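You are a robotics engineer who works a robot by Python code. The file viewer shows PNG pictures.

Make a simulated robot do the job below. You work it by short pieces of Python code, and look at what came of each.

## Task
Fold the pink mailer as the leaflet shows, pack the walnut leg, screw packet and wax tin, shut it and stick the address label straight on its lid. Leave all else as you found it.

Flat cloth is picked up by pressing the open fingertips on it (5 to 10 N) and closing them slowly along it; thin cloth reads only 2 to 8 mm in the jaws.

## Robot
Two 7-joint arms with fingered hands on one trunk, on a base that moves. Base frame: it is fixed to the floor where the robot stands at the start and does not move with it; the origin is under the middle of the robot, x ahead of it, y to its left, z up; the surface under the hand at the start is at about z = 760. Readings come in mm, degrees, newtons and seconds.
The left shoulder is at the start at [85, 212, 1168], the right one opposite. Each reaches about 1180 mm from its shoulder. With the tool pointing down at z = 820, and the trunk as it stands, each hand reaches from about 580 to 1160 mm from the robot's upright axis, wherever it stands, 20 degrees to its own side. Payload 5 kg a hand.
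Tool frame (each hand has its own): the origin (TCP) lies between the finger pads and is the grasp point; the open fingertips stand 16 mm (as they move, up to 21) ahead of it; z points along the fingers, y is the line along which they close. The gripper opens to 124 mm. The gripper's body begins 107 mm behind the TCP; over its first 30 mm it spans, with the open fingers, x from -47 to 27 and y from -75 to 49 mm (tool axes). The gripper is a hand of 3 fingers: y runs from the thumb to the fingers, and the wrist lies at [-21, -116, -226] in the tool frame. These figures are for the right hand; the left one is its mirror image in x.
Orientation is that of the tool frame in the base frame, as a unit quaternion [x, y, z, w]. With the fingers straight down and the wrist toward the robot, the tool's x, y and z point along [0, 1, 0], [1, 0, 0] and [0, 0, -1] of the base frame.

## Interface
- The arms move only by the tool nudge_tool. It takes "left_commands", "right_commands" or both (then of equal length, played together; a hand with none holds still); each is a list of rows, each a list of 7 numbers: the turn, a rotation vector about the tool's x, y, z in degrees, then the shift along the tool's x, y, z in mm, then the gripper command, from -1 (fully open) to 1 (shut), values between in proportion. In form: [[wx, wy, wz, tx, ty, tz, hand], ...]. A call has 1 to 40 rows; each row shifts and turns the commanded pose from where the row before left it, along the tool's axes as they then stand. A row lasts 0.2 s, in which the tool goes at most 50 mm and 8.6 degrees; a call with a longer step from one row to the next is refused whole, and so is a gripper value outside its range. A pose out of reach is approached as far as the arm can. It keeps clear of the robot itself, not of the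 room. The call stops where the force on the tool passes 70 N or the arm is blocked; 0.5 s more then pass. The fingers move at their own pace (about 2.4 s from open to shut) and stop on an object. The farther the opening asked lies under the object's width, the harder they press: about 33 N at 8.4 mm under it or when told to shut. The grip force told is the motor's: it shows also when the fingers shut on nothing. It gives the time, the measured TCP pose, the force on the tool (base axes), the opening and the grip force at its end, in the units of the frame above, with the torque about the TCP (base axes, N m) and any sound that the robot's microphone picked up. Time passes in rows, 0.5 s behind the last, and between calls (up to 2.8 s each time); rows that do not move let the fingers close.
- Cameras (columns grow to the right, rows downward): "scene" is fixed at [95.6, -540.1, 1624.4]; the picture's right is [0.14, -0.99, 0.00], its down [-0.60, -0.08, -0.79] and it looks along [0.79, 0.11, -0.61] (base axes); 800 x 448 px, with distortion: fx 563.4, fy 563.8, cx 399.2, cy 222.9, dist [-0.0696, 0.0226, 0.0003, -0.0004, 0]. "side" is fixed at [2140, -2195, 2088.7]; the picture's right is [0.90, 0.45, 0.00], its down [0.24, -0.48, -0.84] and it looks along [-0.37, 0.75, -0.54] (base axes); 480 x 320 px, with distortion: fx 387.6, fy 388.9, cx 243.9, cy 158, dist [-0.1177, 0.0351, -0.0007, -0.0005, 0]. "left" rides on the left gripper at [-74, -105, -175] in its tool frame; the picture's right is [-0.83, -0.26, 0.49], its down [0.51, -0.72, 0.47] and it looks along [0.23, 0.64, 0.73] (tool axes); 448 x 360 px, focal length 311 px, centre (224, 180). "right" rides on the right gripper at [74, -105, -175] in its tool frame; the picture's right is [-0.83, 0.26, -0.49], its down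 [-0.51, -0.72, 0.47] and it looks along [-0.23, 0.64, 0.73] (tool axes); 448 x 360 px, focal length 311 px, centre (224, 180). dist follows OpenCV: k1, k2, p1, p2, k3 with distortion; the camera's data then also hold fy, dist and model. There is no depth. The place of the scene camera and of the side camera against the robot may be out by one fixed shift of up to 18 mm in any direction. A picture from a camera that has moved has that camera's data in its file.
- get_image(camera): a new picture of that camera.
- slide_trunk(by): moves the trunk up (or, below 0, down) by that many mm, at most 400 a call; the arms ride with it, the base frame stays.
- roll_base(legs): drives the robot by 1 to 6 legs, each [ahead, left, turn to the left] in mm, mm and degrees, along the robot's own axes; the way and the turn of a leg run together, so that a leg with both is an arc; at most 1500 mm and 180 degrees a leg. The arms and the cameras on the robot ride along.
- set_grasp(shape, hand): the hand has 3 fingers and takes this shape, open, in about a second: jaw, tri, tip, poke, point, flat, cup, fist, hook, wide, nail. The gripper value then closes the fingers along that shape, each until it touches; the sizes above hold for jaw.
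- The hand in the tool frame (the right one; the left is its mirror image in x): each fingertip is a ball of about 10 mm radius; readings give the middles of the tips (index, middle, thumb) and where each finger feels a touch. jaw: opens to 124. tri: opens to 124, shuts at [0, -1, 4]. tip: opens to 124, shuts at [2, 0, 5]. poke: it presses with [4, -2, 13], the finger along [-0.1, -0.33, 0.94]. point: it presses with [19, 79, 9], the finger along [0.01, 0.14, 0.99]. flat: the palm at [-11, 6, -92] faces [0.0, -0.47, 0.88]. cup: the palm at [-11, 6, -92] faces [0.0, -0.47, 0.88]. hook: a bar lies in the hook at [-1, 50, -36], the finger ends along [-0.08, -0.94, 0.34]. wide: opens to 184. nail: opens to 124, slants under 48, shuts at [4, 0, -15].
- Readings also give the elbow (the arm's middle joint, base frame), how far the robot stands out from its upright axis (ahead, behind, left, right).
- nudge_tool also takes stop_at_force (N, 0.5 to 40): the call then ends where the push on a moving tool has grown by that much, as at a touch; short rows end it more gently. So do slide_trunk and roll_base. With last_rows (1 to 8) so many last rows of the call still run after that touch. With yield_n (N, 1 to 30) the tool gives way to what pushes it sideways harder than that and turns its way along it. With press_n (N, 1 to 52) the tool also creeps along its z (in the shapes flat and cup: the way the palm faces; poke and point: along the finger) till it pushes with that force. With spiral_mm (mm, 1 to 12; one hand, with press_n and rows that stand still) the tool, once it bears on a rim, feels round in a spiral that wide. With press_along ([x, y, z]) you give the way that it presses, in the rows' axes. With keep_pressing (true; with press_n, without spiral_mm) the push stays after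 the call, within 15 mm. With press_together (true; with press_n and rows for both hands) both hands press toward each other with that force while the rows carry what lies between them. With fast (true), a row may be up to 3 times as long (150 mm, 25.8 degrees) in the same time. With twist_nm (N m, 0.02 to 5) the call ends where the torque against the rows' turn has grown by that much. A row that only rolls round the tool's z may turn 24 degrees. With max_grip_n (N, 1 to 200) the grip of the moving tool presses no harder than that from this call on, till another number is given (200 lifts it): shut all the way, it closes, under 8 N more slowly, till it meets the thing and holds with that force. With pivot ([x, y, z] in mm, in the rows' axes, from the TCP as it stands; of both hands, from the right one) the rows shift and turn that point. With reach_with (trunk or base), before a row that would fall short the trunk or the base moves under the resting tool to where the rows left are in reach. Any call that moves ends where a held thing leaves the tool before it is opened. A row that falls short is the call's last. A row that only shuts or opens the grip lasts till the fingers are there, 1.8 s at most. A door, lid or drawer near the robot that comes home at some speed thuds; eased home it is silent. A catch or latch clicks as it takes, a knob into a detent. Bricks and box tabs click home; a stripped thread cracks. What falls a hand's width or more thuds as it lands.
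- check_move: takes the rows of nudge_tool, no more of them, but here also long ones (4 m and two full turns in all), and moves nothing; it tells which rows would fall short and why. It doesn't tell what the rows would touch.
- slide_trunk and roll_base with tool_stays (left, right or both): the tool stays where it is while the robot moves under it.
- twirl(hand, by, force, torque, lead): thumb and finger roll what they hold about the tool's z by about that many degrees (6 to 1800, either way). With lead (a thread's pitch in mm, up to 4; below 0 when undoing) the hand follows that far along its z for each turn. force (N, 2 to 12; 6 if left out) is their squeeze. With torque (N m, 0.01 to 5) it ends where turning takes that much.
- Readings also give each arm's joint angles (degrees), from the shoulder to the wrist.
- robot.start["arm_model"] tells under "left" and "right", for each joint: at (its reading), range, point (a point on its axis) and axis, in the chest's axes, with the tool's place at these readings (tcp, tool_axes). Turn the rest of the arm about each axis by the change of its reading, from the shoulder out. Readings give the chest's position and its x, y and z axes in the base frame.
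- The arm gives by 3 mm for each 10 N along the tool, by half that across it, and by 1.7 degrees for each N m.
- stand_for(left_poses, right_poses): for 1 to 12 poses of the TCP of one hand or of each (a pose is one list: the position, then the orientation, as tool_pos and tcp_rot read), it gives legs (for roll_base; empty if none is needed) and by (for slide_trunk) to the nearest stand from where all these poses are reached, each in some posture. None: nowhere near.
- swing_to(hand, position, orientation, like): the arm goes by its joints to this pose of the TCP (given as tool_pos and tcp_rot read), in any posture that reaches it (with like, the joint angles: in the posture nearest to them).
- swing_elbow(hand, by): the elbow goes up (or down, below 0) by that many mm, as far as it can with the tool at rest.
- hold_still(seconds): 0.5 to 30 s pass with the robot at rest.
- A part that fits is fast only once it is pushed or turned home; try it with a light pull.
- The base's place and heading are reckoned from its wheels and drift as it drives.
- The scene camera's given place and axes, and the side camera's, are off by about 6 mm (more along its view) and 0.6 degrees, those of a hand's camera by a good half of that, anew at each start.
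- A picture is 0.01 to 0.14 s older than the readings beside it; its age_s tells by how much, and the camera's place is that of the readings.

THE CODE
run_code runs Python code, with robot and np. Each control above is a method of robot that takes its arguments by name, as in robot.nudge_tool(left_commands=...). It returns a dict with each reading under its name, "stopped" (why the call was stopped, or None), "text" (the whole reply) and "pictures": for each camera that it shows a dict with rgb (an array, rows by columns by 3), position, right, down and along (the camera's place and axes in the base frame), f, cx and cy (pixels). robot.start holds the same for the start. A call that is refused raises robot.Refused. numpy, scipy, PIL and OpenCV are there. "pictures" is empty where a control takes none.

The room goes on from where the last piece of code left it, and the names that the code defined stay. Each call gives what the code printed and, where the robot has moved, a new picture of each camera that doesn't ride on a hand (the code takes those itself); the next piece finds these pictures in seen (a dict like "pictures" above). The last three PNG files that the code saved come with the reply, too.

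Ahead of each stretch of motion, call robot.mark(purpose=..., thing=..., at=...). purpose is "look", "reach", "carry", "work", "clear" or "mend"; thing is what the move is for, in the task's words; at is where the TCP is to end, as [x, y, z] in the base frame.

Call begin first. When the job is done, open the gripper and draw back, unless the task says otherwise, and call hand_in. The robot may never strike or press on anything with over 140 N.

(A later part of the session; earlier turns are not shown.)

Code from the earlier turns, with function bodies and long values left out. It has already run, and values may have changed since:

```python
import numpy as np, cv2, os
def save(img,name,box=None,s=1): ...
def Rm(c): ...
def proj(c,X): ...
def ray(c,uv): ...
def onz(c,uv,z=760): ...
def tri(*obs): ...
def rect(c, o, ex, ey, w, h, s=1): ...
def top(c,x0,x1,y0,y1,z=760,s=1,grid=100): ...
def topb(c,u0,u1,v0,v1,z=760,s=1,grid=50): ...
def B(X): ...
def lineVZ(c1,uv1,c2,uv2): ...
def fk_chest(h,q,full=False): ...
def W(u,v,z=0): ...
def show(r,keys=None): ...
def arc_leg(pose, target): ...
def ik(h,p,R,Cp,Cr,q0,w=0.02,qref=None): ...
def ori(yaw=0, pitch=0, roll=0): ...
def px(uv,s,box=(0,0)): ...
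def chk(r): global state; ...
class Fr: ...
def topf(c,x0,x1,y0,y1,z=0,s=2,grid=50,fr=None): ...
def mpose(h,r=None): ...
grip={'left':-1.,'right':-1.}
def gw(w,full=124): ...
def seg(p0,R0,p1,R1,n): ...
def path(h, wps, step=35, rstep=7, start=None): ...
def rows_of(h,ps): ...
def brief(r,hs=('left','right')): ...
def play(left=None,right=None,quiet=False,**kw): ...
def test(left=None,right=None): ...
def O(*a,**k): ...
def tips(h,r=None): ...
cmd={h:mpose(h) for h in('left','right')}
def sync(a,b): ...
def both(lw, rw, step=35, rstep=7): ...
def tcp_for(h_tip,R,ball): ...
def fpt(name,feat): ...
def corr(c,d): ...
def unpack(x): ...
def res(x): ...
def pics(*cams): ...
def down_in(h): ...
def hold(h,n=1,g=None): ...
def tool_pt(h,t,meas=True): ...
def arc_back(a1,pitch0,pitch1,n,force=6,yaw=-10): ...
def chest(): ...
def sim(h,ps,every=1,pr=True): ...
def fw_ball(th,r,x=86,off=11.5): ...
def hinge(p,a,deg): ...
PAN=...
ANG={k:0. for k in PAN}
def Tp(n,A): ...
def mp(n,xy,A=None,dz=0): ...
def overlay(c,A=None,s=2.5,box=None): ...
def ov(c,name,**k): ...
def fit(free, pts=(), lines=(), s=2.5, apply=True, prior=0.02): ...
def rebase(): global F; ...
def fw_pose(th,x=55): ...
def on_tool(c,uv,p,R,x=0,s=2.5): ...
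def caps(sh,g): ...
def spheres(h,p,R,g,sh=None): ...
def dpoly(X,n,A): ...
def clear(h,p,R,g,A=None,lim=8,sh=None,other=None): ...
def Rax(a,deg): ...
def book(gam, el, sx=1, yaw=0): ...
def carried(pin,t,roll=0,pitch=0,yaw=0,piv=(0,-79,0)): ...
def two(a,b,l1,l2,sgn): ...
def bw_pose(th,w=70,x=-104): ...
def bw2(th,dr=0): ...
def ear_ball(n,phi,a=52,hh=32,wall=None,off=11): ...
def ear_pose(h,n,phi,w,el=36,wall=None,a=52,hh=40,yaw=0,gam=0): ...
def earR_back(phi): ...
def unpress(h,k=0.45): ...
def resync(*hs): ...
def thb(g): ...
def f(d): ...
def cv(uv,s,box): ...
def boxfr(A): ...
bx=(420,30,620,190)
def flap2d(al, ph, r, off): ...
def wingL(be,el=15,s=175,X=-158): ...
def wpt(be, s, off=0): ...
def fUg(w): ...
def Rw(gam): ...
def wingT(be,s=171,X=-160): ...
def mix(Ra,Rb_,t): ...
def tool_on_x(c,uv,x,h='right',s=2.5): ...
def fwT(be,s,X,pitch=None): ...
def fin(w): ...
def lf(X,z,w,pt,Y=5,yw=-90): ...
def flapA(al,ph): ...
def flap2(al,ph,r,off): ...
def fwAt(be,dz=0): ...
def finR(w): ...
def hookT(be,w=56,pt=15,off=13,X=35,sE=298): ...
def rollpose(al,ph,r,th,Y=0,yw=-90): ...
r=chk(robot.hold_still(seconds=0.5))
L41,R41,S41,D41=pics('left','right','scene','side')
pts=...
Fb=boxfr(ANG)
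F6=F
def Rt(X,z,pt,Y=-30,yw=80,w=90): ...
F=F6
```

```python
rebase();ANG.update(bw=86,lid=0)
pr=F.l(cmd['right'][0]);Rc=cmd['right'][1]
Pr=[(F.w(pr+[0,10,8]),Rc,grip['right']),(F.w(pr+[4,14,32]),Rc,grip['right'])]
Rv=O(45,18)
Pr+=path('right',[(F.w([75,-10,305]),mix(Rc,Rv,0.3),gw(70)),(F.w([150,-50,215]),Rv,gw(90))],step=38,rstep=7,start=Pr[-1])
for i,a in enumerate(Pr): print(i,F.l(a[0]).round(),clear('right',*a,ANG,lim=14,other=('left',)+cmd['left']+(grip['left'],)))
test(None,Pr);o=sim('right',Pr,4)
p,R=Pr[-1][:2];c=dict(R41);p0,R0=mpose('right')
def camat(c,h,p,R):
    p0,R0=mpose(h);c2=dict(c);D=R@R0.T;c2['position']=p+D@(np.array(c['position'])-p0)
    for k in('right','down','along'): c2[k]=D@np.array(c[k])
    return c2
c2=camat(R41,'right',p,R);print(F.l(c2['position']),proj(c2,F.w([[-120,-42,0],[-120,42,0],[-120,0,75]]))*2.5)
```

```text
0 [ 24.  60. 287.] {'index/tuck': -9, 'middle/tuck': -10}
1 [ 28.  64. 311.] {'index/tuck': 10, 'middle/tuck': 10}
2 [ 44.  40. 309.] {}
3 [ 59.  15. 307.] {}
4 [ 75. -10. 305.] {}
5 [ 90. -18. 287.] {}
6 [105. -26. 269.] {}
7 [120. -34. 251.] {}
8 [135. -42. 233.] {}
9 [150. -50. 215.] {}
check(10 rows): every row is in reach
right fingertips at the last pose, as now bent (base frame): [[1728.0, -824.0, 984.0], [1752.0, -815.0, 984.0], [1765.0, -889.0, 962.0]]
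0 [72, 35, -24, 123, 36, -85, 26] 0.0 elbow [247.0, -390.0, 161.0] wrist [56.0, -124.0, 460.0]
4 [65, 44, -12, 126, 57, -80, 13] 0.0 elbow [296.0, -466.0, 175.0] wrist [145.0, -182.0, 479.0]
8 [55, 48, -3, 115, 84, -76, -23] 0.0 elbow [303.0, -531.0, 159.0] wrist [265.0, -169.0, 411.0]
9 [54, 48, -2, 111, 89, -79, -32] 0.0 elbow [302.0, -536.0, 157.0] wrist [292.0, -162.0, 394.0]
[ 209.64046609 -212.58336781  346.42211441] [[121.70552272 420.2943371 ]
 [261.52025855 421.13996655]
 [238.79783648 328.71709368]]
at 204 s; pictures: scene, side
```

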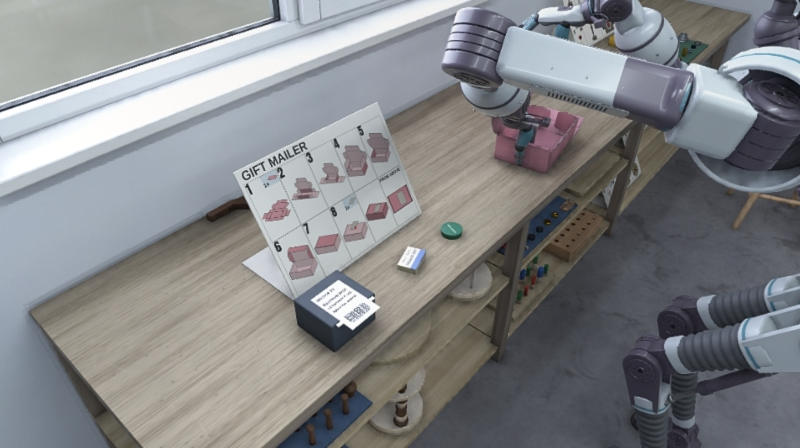

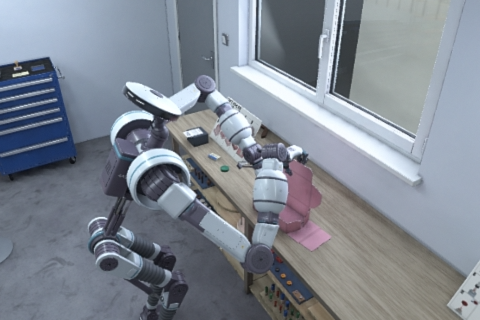

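```python
Pr=Pr[:2];Rv=O(60,20)
Pr+=path('right',[(F.w([80,0,300]),mix(Rc,Rv,0.35),gw(70)),(F.w([165,-18,175]),Rv,gw(90))],step=38,rstep=7.5,start=Pr[-1])
for i,a in enumerate(Pr[2:]):
    c_=clear('right',*a,ANG,lim=14,other=('left',)+cmd['left']+(grip['left'],))
    if c_: print(i,c_)
robot.mark(purpose='reach',thing='pink mailer (right side flap)',at=Pr[-1][0].tolist())
r=play(None,Pr)
L42,R42,S42,D42=pics('left','right','scene','side')
ov(R42,'b.png');save(R42,'a.png',box=(30,90,210,260),s=6)
```

```text
0 {'index/tuck': 13, 'middle/tuck': 11}
>> left_touch: [[-8.2, 4.7, 5.2], [14.7, 5.9, 3.1], [-1.3, -3.6, 1.7]]
left pos [-124.    -2.8   25.1] cmd [-123.8   -3.4   26. ] rot err 0.1 F [-0.4 -0.1 -0.1] w 11.0 gf 30.2 q [132, 30, -130, 108, 89, -18, 2]
right pos [165.5 -18.2 174.3] cmd [165. -18. 175.] rot err 0.3 F [-0.9  0.2  1. ] w 87.1 gf 0.1 q [60, 46, -10, 96, 100, -83, -52]
at 207 s; pictures: scene, side, b.png, a.png
```

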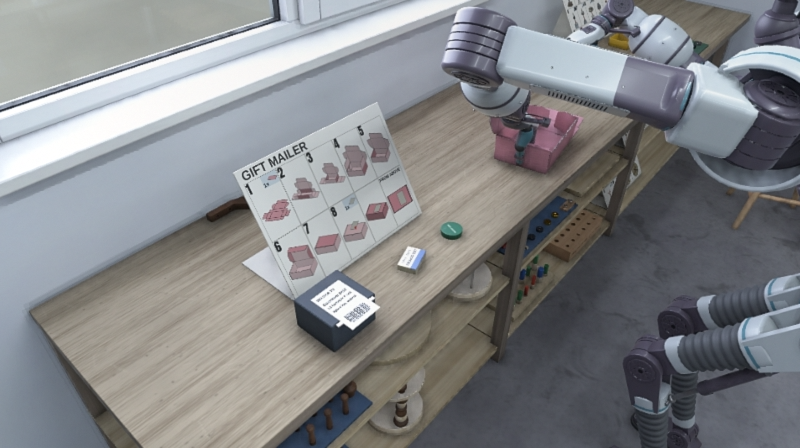

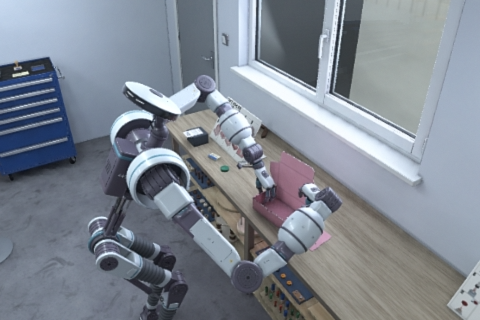

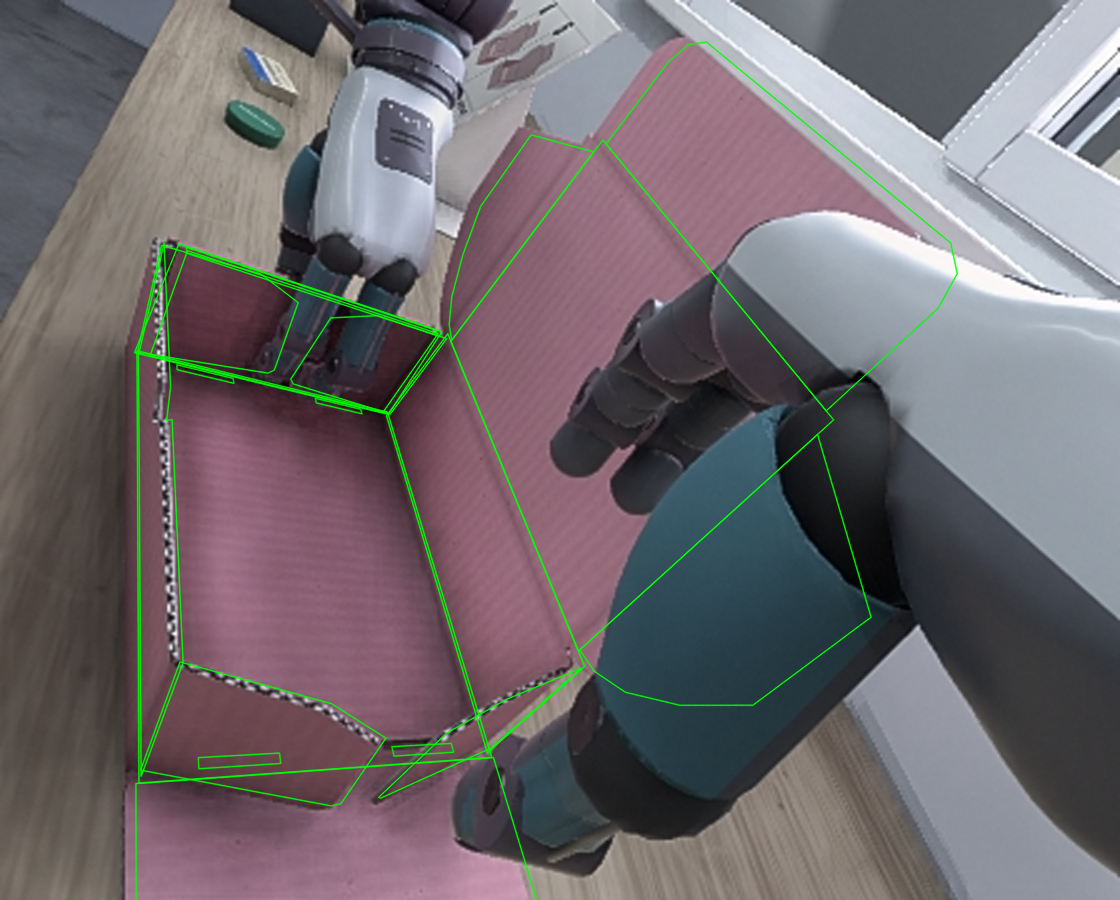

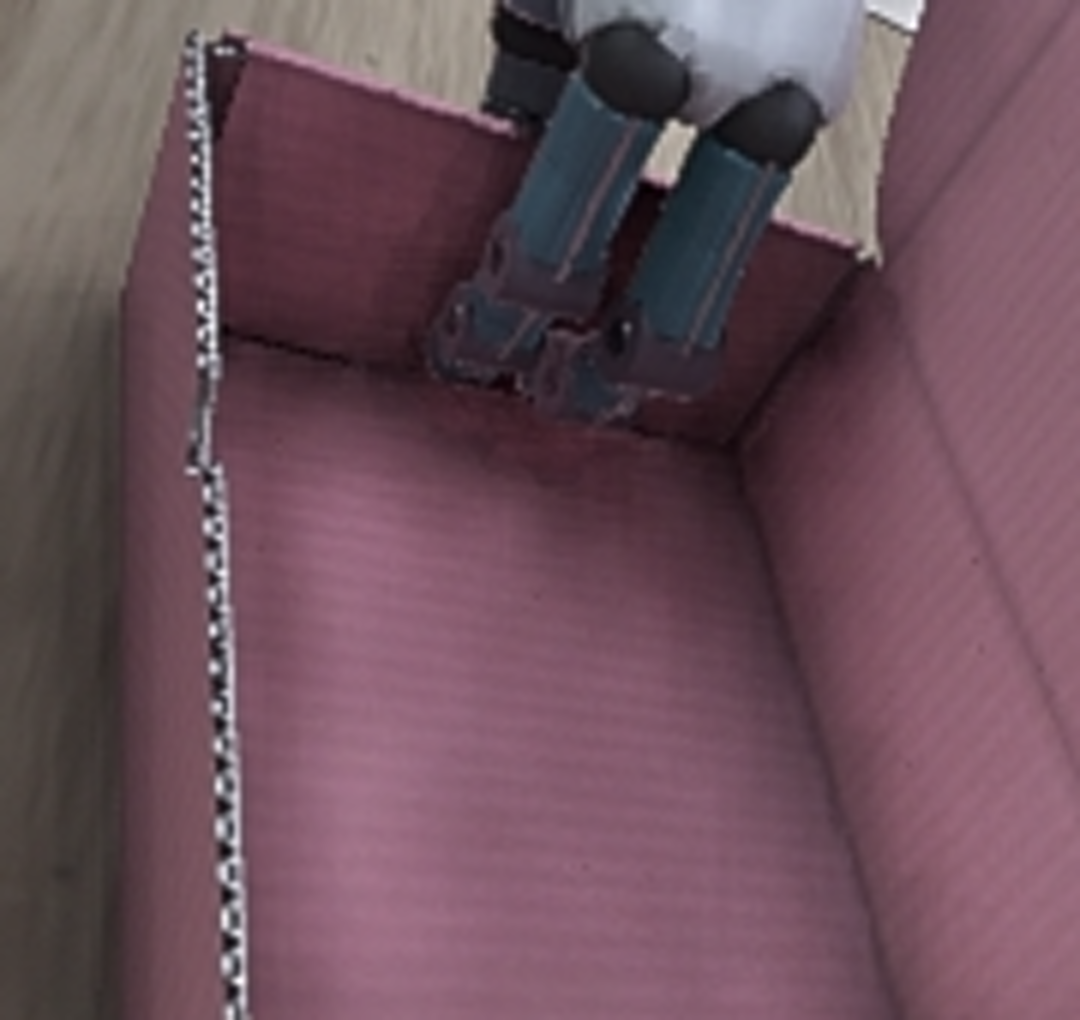

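```python
pinL=(F.l(cmd['left'][0]),F.R.T@cmd['left'][1])
Fn=Fr(W(1650,275,762),-42);c1=F.l(Fn.o);dy=Fn.ang-F.ang-3
def tilt(pin,Fi,a,lift=0):
    piv=np.array([0,79,-2.]);T=Rax((1,0,0),-a);return (Fi.w(piv+T@(pin[0]-piv)+[0,0,lift]),Fi.R@T@pin[1],1)
Lp=[];N=10;As=[]
for i in range(1,N+1):
    t=i/N;t=0.4*t+0.6*(0.5-0.5*np.cos(np.pi*t));A=dict(ANG,x=c1[0]*t,y=c1[1]*t,yaw=dy*t)
    a=17*max(0,(i-4)/(N-4));Lp.append(tilt(pinL,boxfr(A),a,0.5));As.append(A)
def Rt(X,z,pt,Y=-30,yw=80,w=90,Fx=None):
    Fx=Fx or F;R=Fx.R@ori(yw,pt);return (Fx.w((X,Y,z))-R@thb(gw(w)),R,gw(w))
pre=Rt(335,18,52,-45,76,Fx=Fn)
Rp=path('right',[(Fn.w([300,-40,150]),mix(cmd['right'][1],pre[1],0.7),gw(90),6),pre],step=30,rstep=7)
def forearm(o):
    out=[]
    for pts in o:
        m=1e9
        for t,r_ in((0,56),(0.2,56),(0.4,72),(0.6,72),(0.8,60),(1,62)):
            X=pts[5]+(pts[3]-pts[5])*t;u,v,z=B(F.w(X));dz=z-760;dv=88-v
            d=dz if dv<=0 else (np.hypot(dv,dz) if dz>0 else dv);m=min(m,d-r_)
        out.append(int(m))
    return out
test(Lp,Rp);o=sim('left',Lp,3);o=sim('right',Rp+[Rt(262,13,52,-45,76,Fx=Fn)],3);print(forearm(o))
for i in range(len(Rp)): print(i,clear('right',*Rp[i],As[min(i,N-1)],lim=25))
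```

```text
check(10 rows): every row is in reach
left fingertips at the last pose, as now bent (base frame): [[1460.0, -574.0, 809.0], [1476.0, -559.0, 803.0], [1447.0, -553.0, 809.0]]
right fingertips at the last pose, as now bent (base frame): [[1713.0, -861.0, 866.0], [1734.0, -847.0, 866.0], [1760.0, -913.0, 781.0]]
0 [131, 32, -129, 107, 94, -19, -5] 0.0 elbow [-610.0, -41.0, 498.0] wrist [-247.0, 20.0, 252.0]
3 [124, 39, -119, 102, 109, -29, -33] 0.0 elbow [-660.0, -53.0, 450.0] wrist [-281.0, 65.0, 252.0]
6 [118, 40, -109, 89, 126, -51, -56] 0.0 elbow [-665.0, -55.0, 413.0] wrist [-308.0, 158.0, 259.0]
9 [116, 35, -106, 75, 134, -67, -65] 0.0 elbow [-631.0, -45.0, 402.0] wrist [-311.0, 227.0, 261.0]
0 [57, 46, -7, 97, 102, -82, -54] 0.0 elbow [294.0, -514.0, 155.0] wrist [342.0, -110.0, 331.0]
3 [46, 43, 2, 100, 109, -78, -59] 0.0 elbow [270.0, -565.0, 115.0] wrist [355.0, -161.0, 277.0]
6 [37, 37, 9, 99, 115, -77, -67] 0.0 elbow [226.0, -598.0, 70.0] wrist [364.0, -197.0, 197.0]
9 [36, 29, 6, 97, 113, -74, -75] 0.0 elbow [163.0, -591.0, 27.0] wrist [303.0, -178.0, 107.0]
[194, 185, 176, 167, 160, 155, 127, 94, 58, 51]
0 {}
1 {}
2 {}
3 {}
4 {}
5 {}
6 {}
7 {}
8 {'thumb/table': 10}
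at 207 s; pictures: scene, side
```

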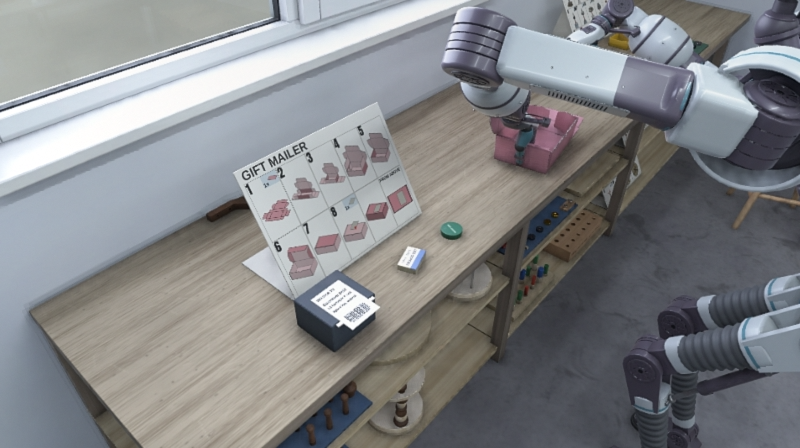

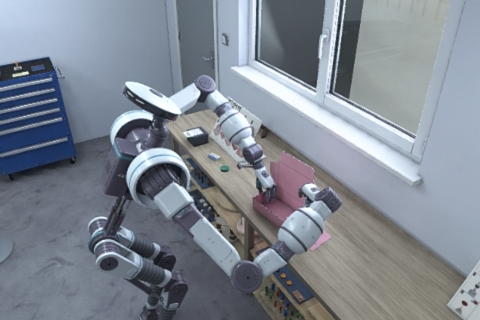

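```python
robot.mark(purpose='carry',thing='pink mailer (tip it so the right flap can be lifted)',at=Lp[-1][0].tolist())
r=play(Lp,hold('right',2)+Rp)
F6=F;F=Fn
ANG.update(x=0,y=3,z=23,yaw=0,rx=-17,ry=0,bw=87,fw=84)
L43,R43,S43,D43=pics('left','right','scene','side')
ov(R43,'b.png');ov(L43,'c.png');ov(S43,'a.png',box=(420,50,620,210),s=5)
```

```text
>> left_touch: [[-7.9, 5.3, 3.8], [14.8, 6.2, 2.8], [-1.5, -4.1, 2.8]]
left pos [-233.8  110.3   49. ] cmd [-233.8  108.5   49.4] rot err 0.4 F [-0.3  0.3 -0.7] w 10.9 gf 29.6 q [116, 35, -106, 75, 133, -67, -64]
right pos [151.8 -83.9  67.1] cmd [152.2 -82.8  64.5] rot err 0.3 F [-0.2  0.8  0. ] w 87.1 gf 0.1 q [35, 33, 10, 92, 118, -79, -77]
at 210 s; pictures: scene, side, b.png, c.png, a.png
```

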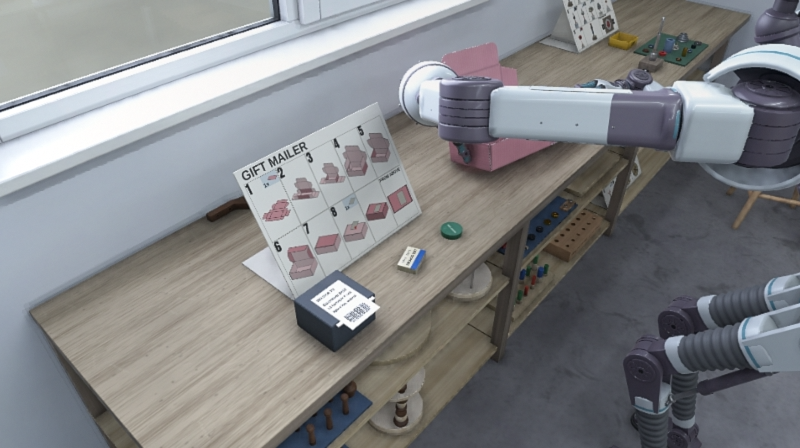

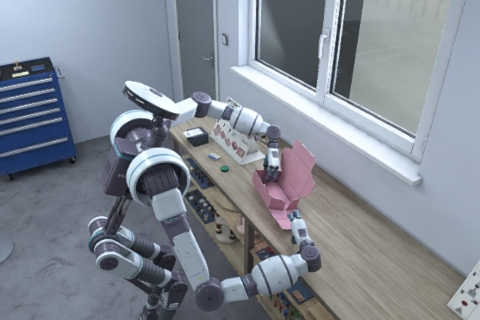

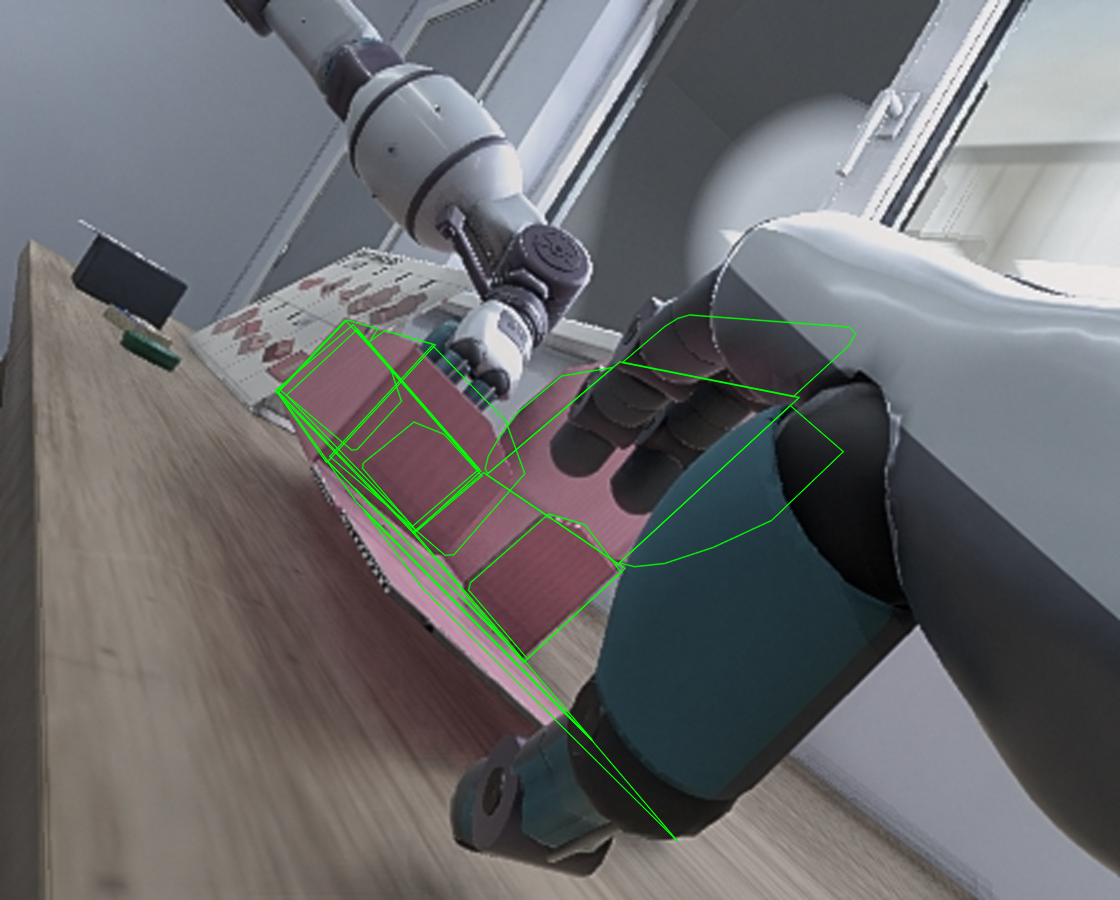

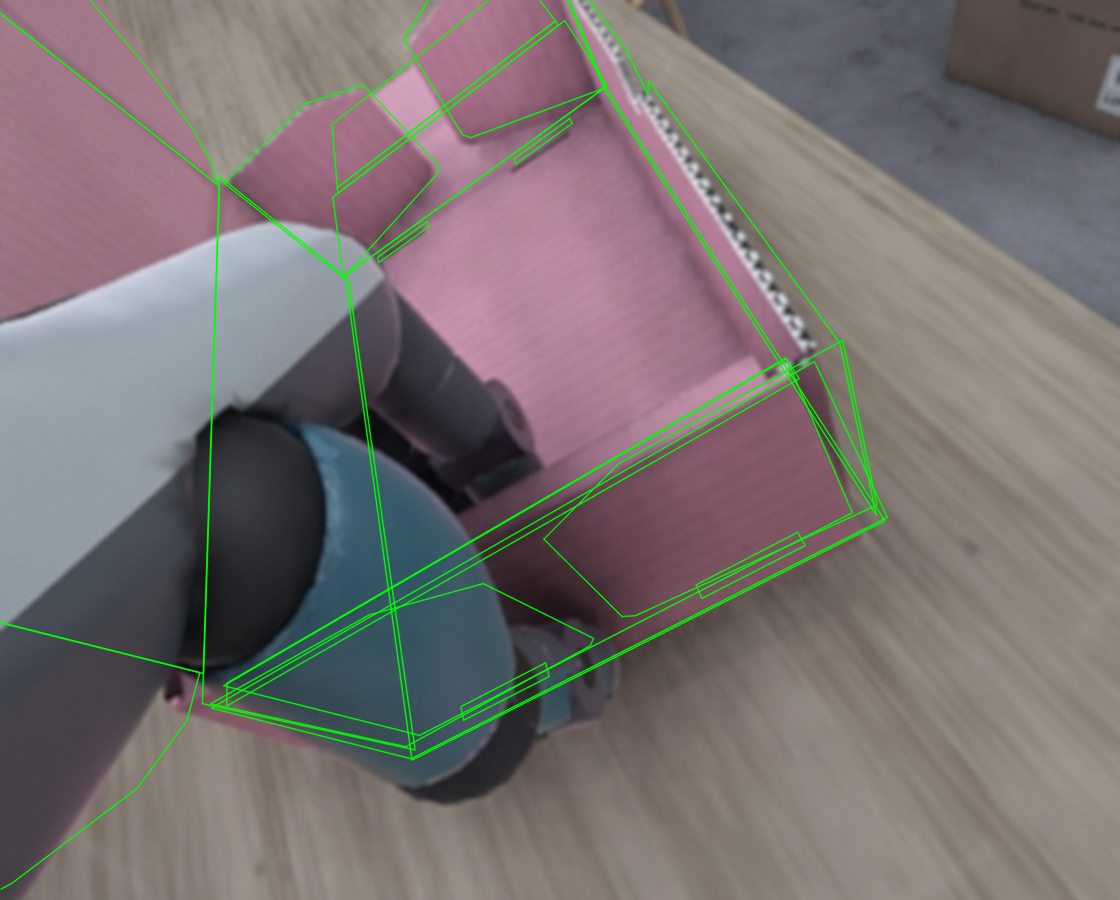

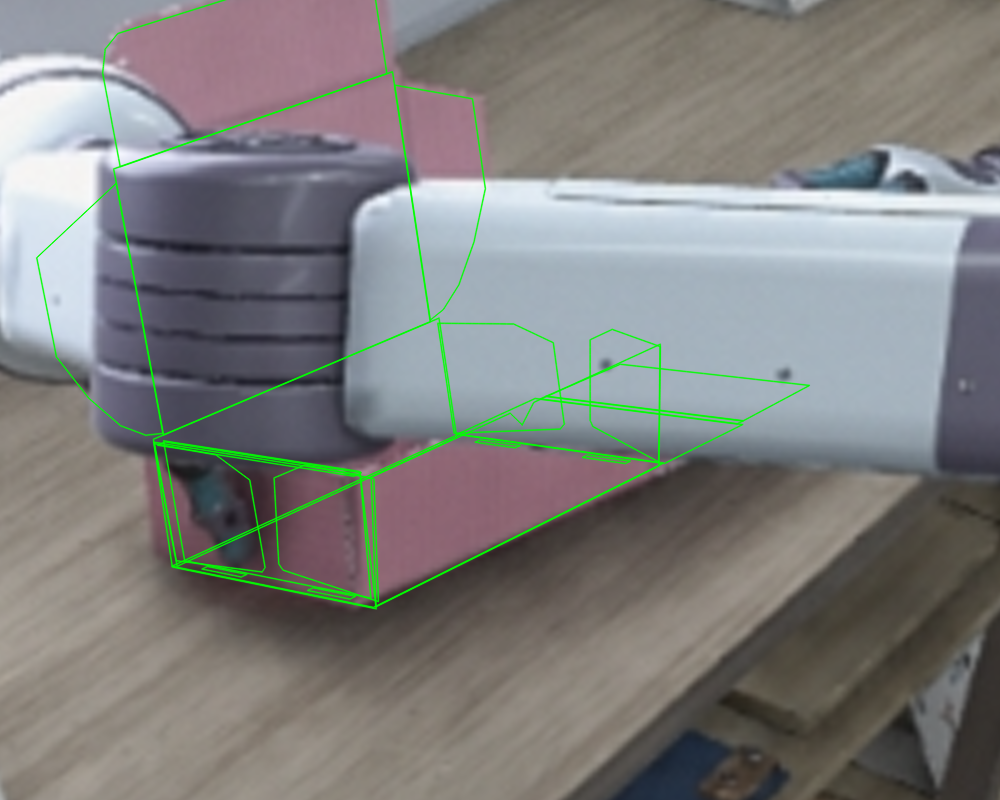

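```python
pts=[(R43,'iR',(280.4,-73),(387,591)),(R43,'base',(126,-80),(313,463)),(R43,'fw',(123,-154),(415,343)),(R43,'eFR',(197,-136.4),(513,478)),(R43,'eBR',(194,82),(468,587)),(R43,'base',(126,80),(525,660)),(R43,'bw',(123,156),(622,567)),
(L43,'base',(-127,-80),(865,535)),(L43,'oL',(-202,-80),(785,372)),(L43,'oL',(-202,80),(180,705)),(L43,'eFR',(194,-82),(468,142)),(L43,'eBR',(194,82),(435,178))]
lines=[(R43,'iR',(280.4,-73),(280.4,73),(535,727))]
fit(['x','y','z','yaw','rx','ry','fw','oR','eFR','eBR'],pts,lines)
ov(R43,'b.png')
print(mp('iR',[(280.4,-73),(280.4,-45),(280.4,0),(280.4,73)]).round(1),mp('base',[(-126,-79),(126,-79),(126,79),(-126,79)]).round(1),tips('right').round(1))
```

```text
{'x': -1.0, 'y': 6.1, 'z': 22.7, 'yaw': -2.0, 'rx': -16.2, 'ry': 1.0, 'fw': 81.8, 'oR': 0.1, 'eFR': 74.0, 'eBR': 71.9} res [ 0.7  0.1  1.8 -0.2  2.7 -0.1  1.3 -4.  -2.1  2.4  0.6  3.1  0.8  1.2
  2.   1.7  0.6  0.4 -0.7 -2.2  2.2  0.2  2.9 -0.9 -0.4]
[[277.1 -73.6  38.6]
 [277.9 -46.8  30.8]
 [279.2  -3.6  18.2]
 [281.3  66.5  -2.2]] [[-129.1  -65.3   46.9]
 [ 122.7  -74.1   42.7]
 [ 127.2   77.5   -1.5]
 [-124.6   86.3    2.7]] [[265.4 -38.9 107.3]
 [271.8 -14.  105.7]
 [336.5 -46.4  21.2]]
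at 210 s; pictures: b.png
```

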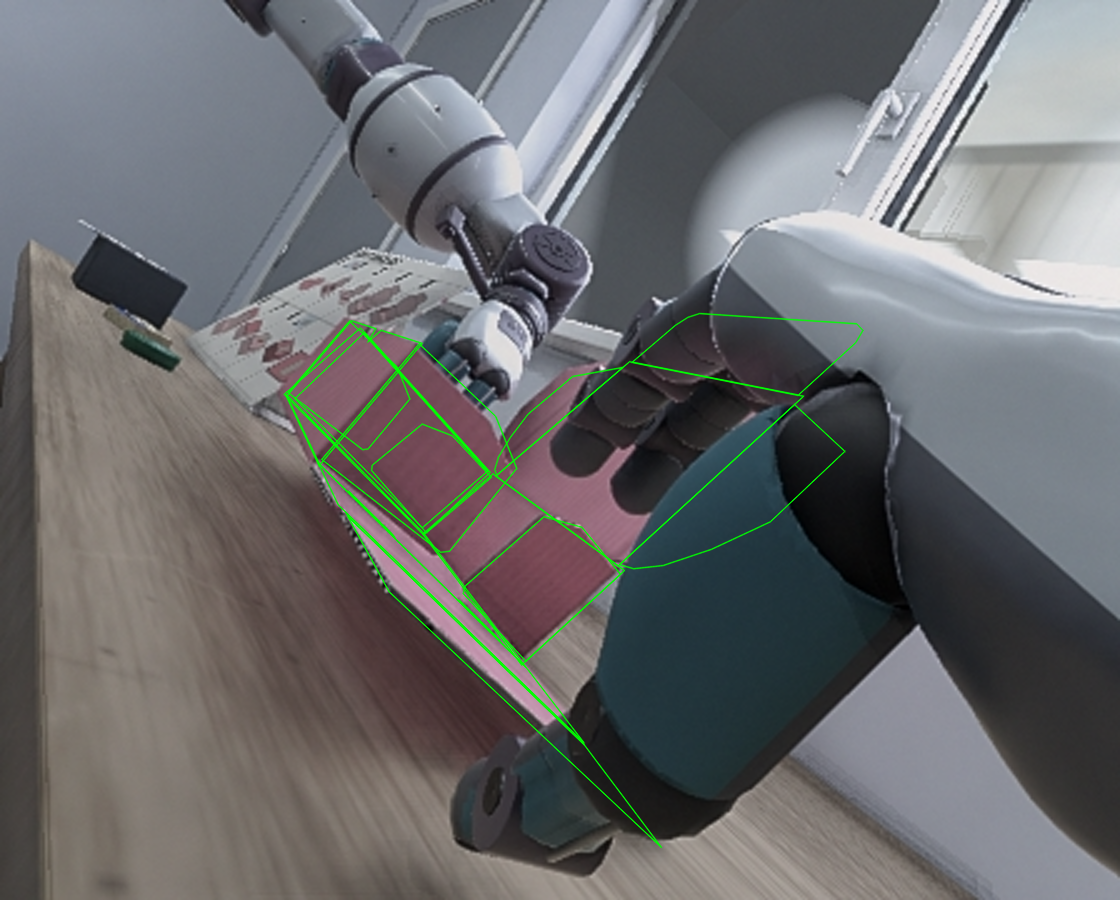

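```python
Fb=Fr(F.w([-1,2,0]),F.ang-2)     # where the box will lie when flat
Rp=[Rt(X,z,pt,Y,80,w,Fb) for X,z,pt,Y,w in[(326,16,53,-46,78),(314,14,54,-48,68),(302,12,55,-49,58),(290,11,55,-49,48),(276,11,55,-49,40),(262,11,55,-48,36),(259,11,55,-46,36)]]
Lp=hold('left',len(Rp))
pl,Rl=cmd['left']
Fc=Fr(F6.w([c1[0],c1[1],0]),F6.ang+dy)
for t in(0.25,0.5,0.75,1.0):
    p,R,_=tilt(pinL,Fc,17*(1-t),0.3)
    piv=Fc.w([-126,0,-2]);T=Fc.R@Rax((0,1,0),-5*t)@Fc.R.T
    Lp.append((piv+T@(p-piv),T@R,1));Rp.append(Rt(259,11+t,55,-46+42*t,80,36,Fb))
robot.mark(purpose='reach',thing='pink mailer (thumb under the right flap)',at=Rp[-1][0].tolist())
r=play(Lp,Rp)
print(tips('right').round(1))
if not r['stopped']:
    robot.mark(purpose='clear',thing='pink mailer (left side wall)',at=Lp[-1][0].tolist())
    r=play([(Lp[-1][0],Lp[-1][1],gw(w)) for w in(12,20,28)])
    print(r['left_fingertips'])
L44,R44,S44,D44=pics('left','right','scene','side')
ANG.update(x=-1,y=2,yaw=-2,z=11,rx=0,ry=-5)
ov(R44,'b.png');ov(L44,'c.png')
```

```text
>> left_touch: [[-8.8, 4.5, 4.4], [14.9, 3.7, 2.0], [-0.4, -5.2, 2.2]]
left pos [-127.5    4.6   26.6] cmd [-126.3    3.2   26.4] rot err 0.5 F [-0.1  0.4 -1.3] w 10.6 gf 30.0 q [113, 45, -104, 89, 127, -49, -71]
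right pos [245.9  -7.1  38.3] cmd [244.5  -8.2  37.9] rot err 0.3 F [ 0.5 -0.5 -0.1] w 36.6 gf 0.1 q [40, 28, 5, 87, 117, -79, -80]
[[225.4 -10.5  57.4]
 [229.6  13.   57.6]
 [259.8  -9.5  13.2]]
>> right_touch: [-, -, [2.1, -27.8, -23.2]]
left pos [-126.9    3.9   26.8] cmd [-126.3    3.2   26.4] rot err 0.5 F [-0.5 -0.5  1.1] w 28.1 gf 0.1 q [113, 45, -104, 89, 127, -49, -71]
right pos [246.1  -7.4  38.3] cmd [244.5  -8.2  37.9] rot err 0.3 F [-0.5 -0.  -0.9] w 36.6 gf 0.0 q [40, 28, 5, 87, 116, -78, -80]
[[-9.8, 22.6, 5.4], [15.8, 24.4, 5.1], [-0.4, -24.2, 2.3]]
at 215 s; pictures: scene, side, b.png, c.png
```

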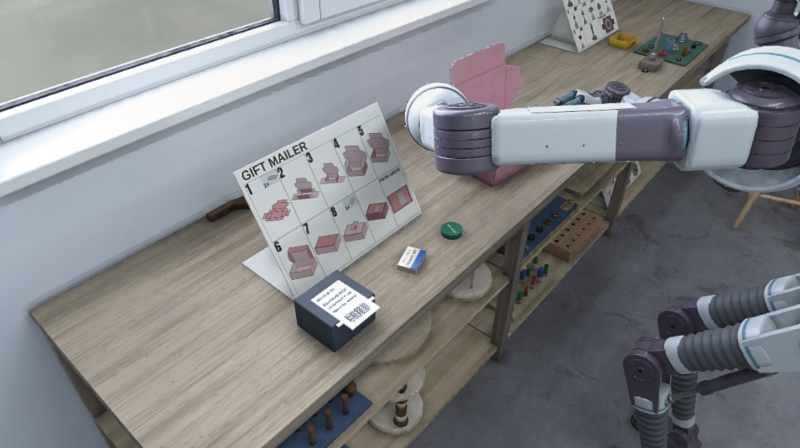

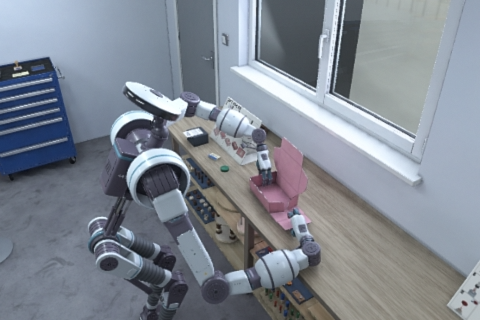

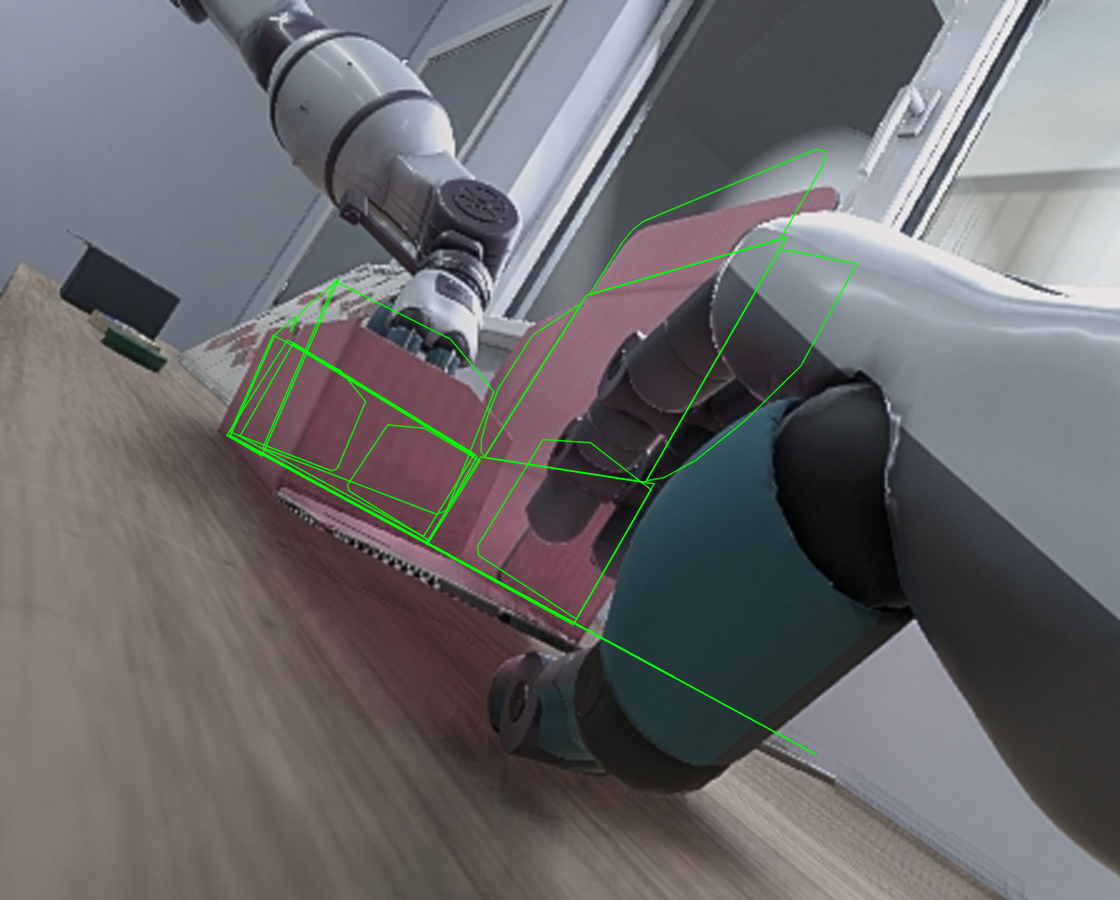

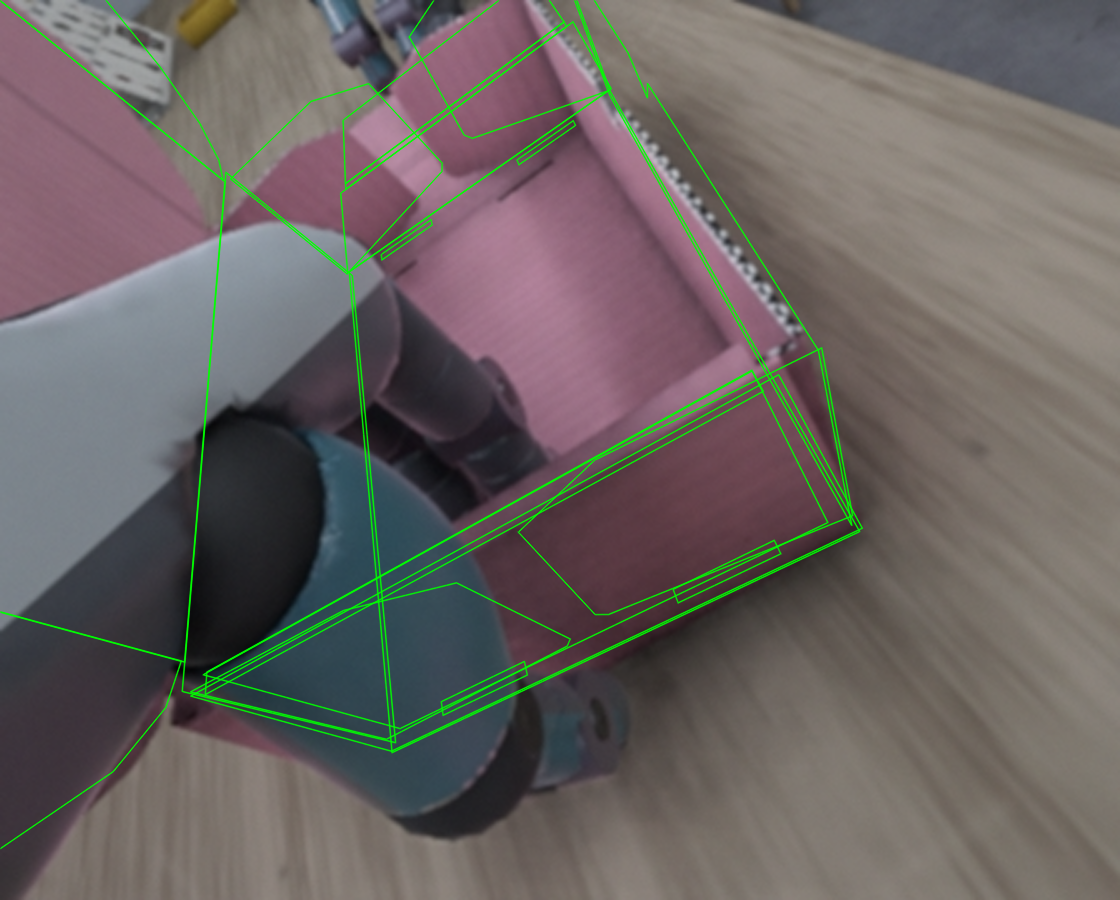

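```python
pts=[(R44,'iR',(280.4,-73),(435,581)),(R44,'oR',(202,-80),(335,533)),(R44,'base',(126,-80),(275,492)),(R44,'fw',(123,-154),(360,320)),(R44,'eFR',(197,-136.4),(510,443)),(R44,'eBR',(194,82),(503,583)),(R44,'base',(-126,-80),(222,430)),
(L44,'base',(-127,-80),(848,525)),(L44,'oL',(-202,-80),(770,362)),(L44,'oL',(-202,80),(175,722)),(L44,'eFR',(194,-82),(462,175)),(L44,'eBR',(197,136.4),(345,130)),(L44,'eBR',(194,82),(415,205)),(L44,'base',(119.7,-42),(526,180))]
lines=[(R44,'iR',(280.4,-73),(280.4,73),(575,645))]
fit(['x','y','z','yaw','rx','ry','fw','bw','oR','eFR','eBR'],pts,lines)
ov(R44,'b.png');ov(L44,'c.png')
rebase()
print(mp('iR',[(280.4,-73),(280.4,0),(280.4,73)]).round(1),mp('base',[(-126,-79),(126,-79),(126,79),(-126,79)]).round(1),tips('right').round(1),tips('left').round(1))
for n in('eFR','eBR'): print(n,mp(n,PAN[n][3]).round(0).tolist())
```

```text
{'x': -7.0, 'y': 10.4, 'z': 7.1, 'yaw': 1.5, 'rx': 0.3, 'ry': -2.2, 'fw': 82.8, 'bw': 83.0, 'oR': 4.6, 'eFR': 70.3, 'eBR': 70.4} res [ 1.1 -0.3 -3.4 -5.2  2.5  1.2  0.6  1.6  1.  -2.3 -0.5  0.4  3.1  0.6
  6.   4.  -0.1 -0.3  0.2 -0.7 -0.5  0.1 -1.3 -2.3  2.6 -0.   2.   0.3
 -1.6]
[[ 2.792e+02 -7.310e+01  2.950e+01]
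 [ 2.792e+02 -1.000e-01  2.990e+01]
 [ 2.792e+02  7.290e+01  3.040e+01]] [[-125.9  -79.     1.9]
 [ 125.9  -79.    11.4]
 [ 125.9   79.    12.4]
 [-125.9   79.     2.9]] [[232.  -27.1  57.4]
 [236.8  -3.7  57.6]
 [266.5 -26.9  13.2]] [[ -97.2  -13.6   23.3]
 [ -95.    11.9   23.6]
 [-144.    -3.4   22.6]]
eFR [[122.0, -79.0, 13.0], [145.0, -13.0, 23.0], [146.0, -10.0, 26.0], [144.0, -17.0, 77.0], [136.0, -41.0, 87.0], [119.0, -88.0, 84.0]]
eBR [[122.0, 79.0, 14.0], [145.0, 13.0, 23.0], [146.0, 10.0, 26.0], [144.0, 16.0, 77.0], [136.0, 40.0, 87.0], [119.0, 87.0, 85.0]]
at 215 s; pictures: b.png, c.png
```

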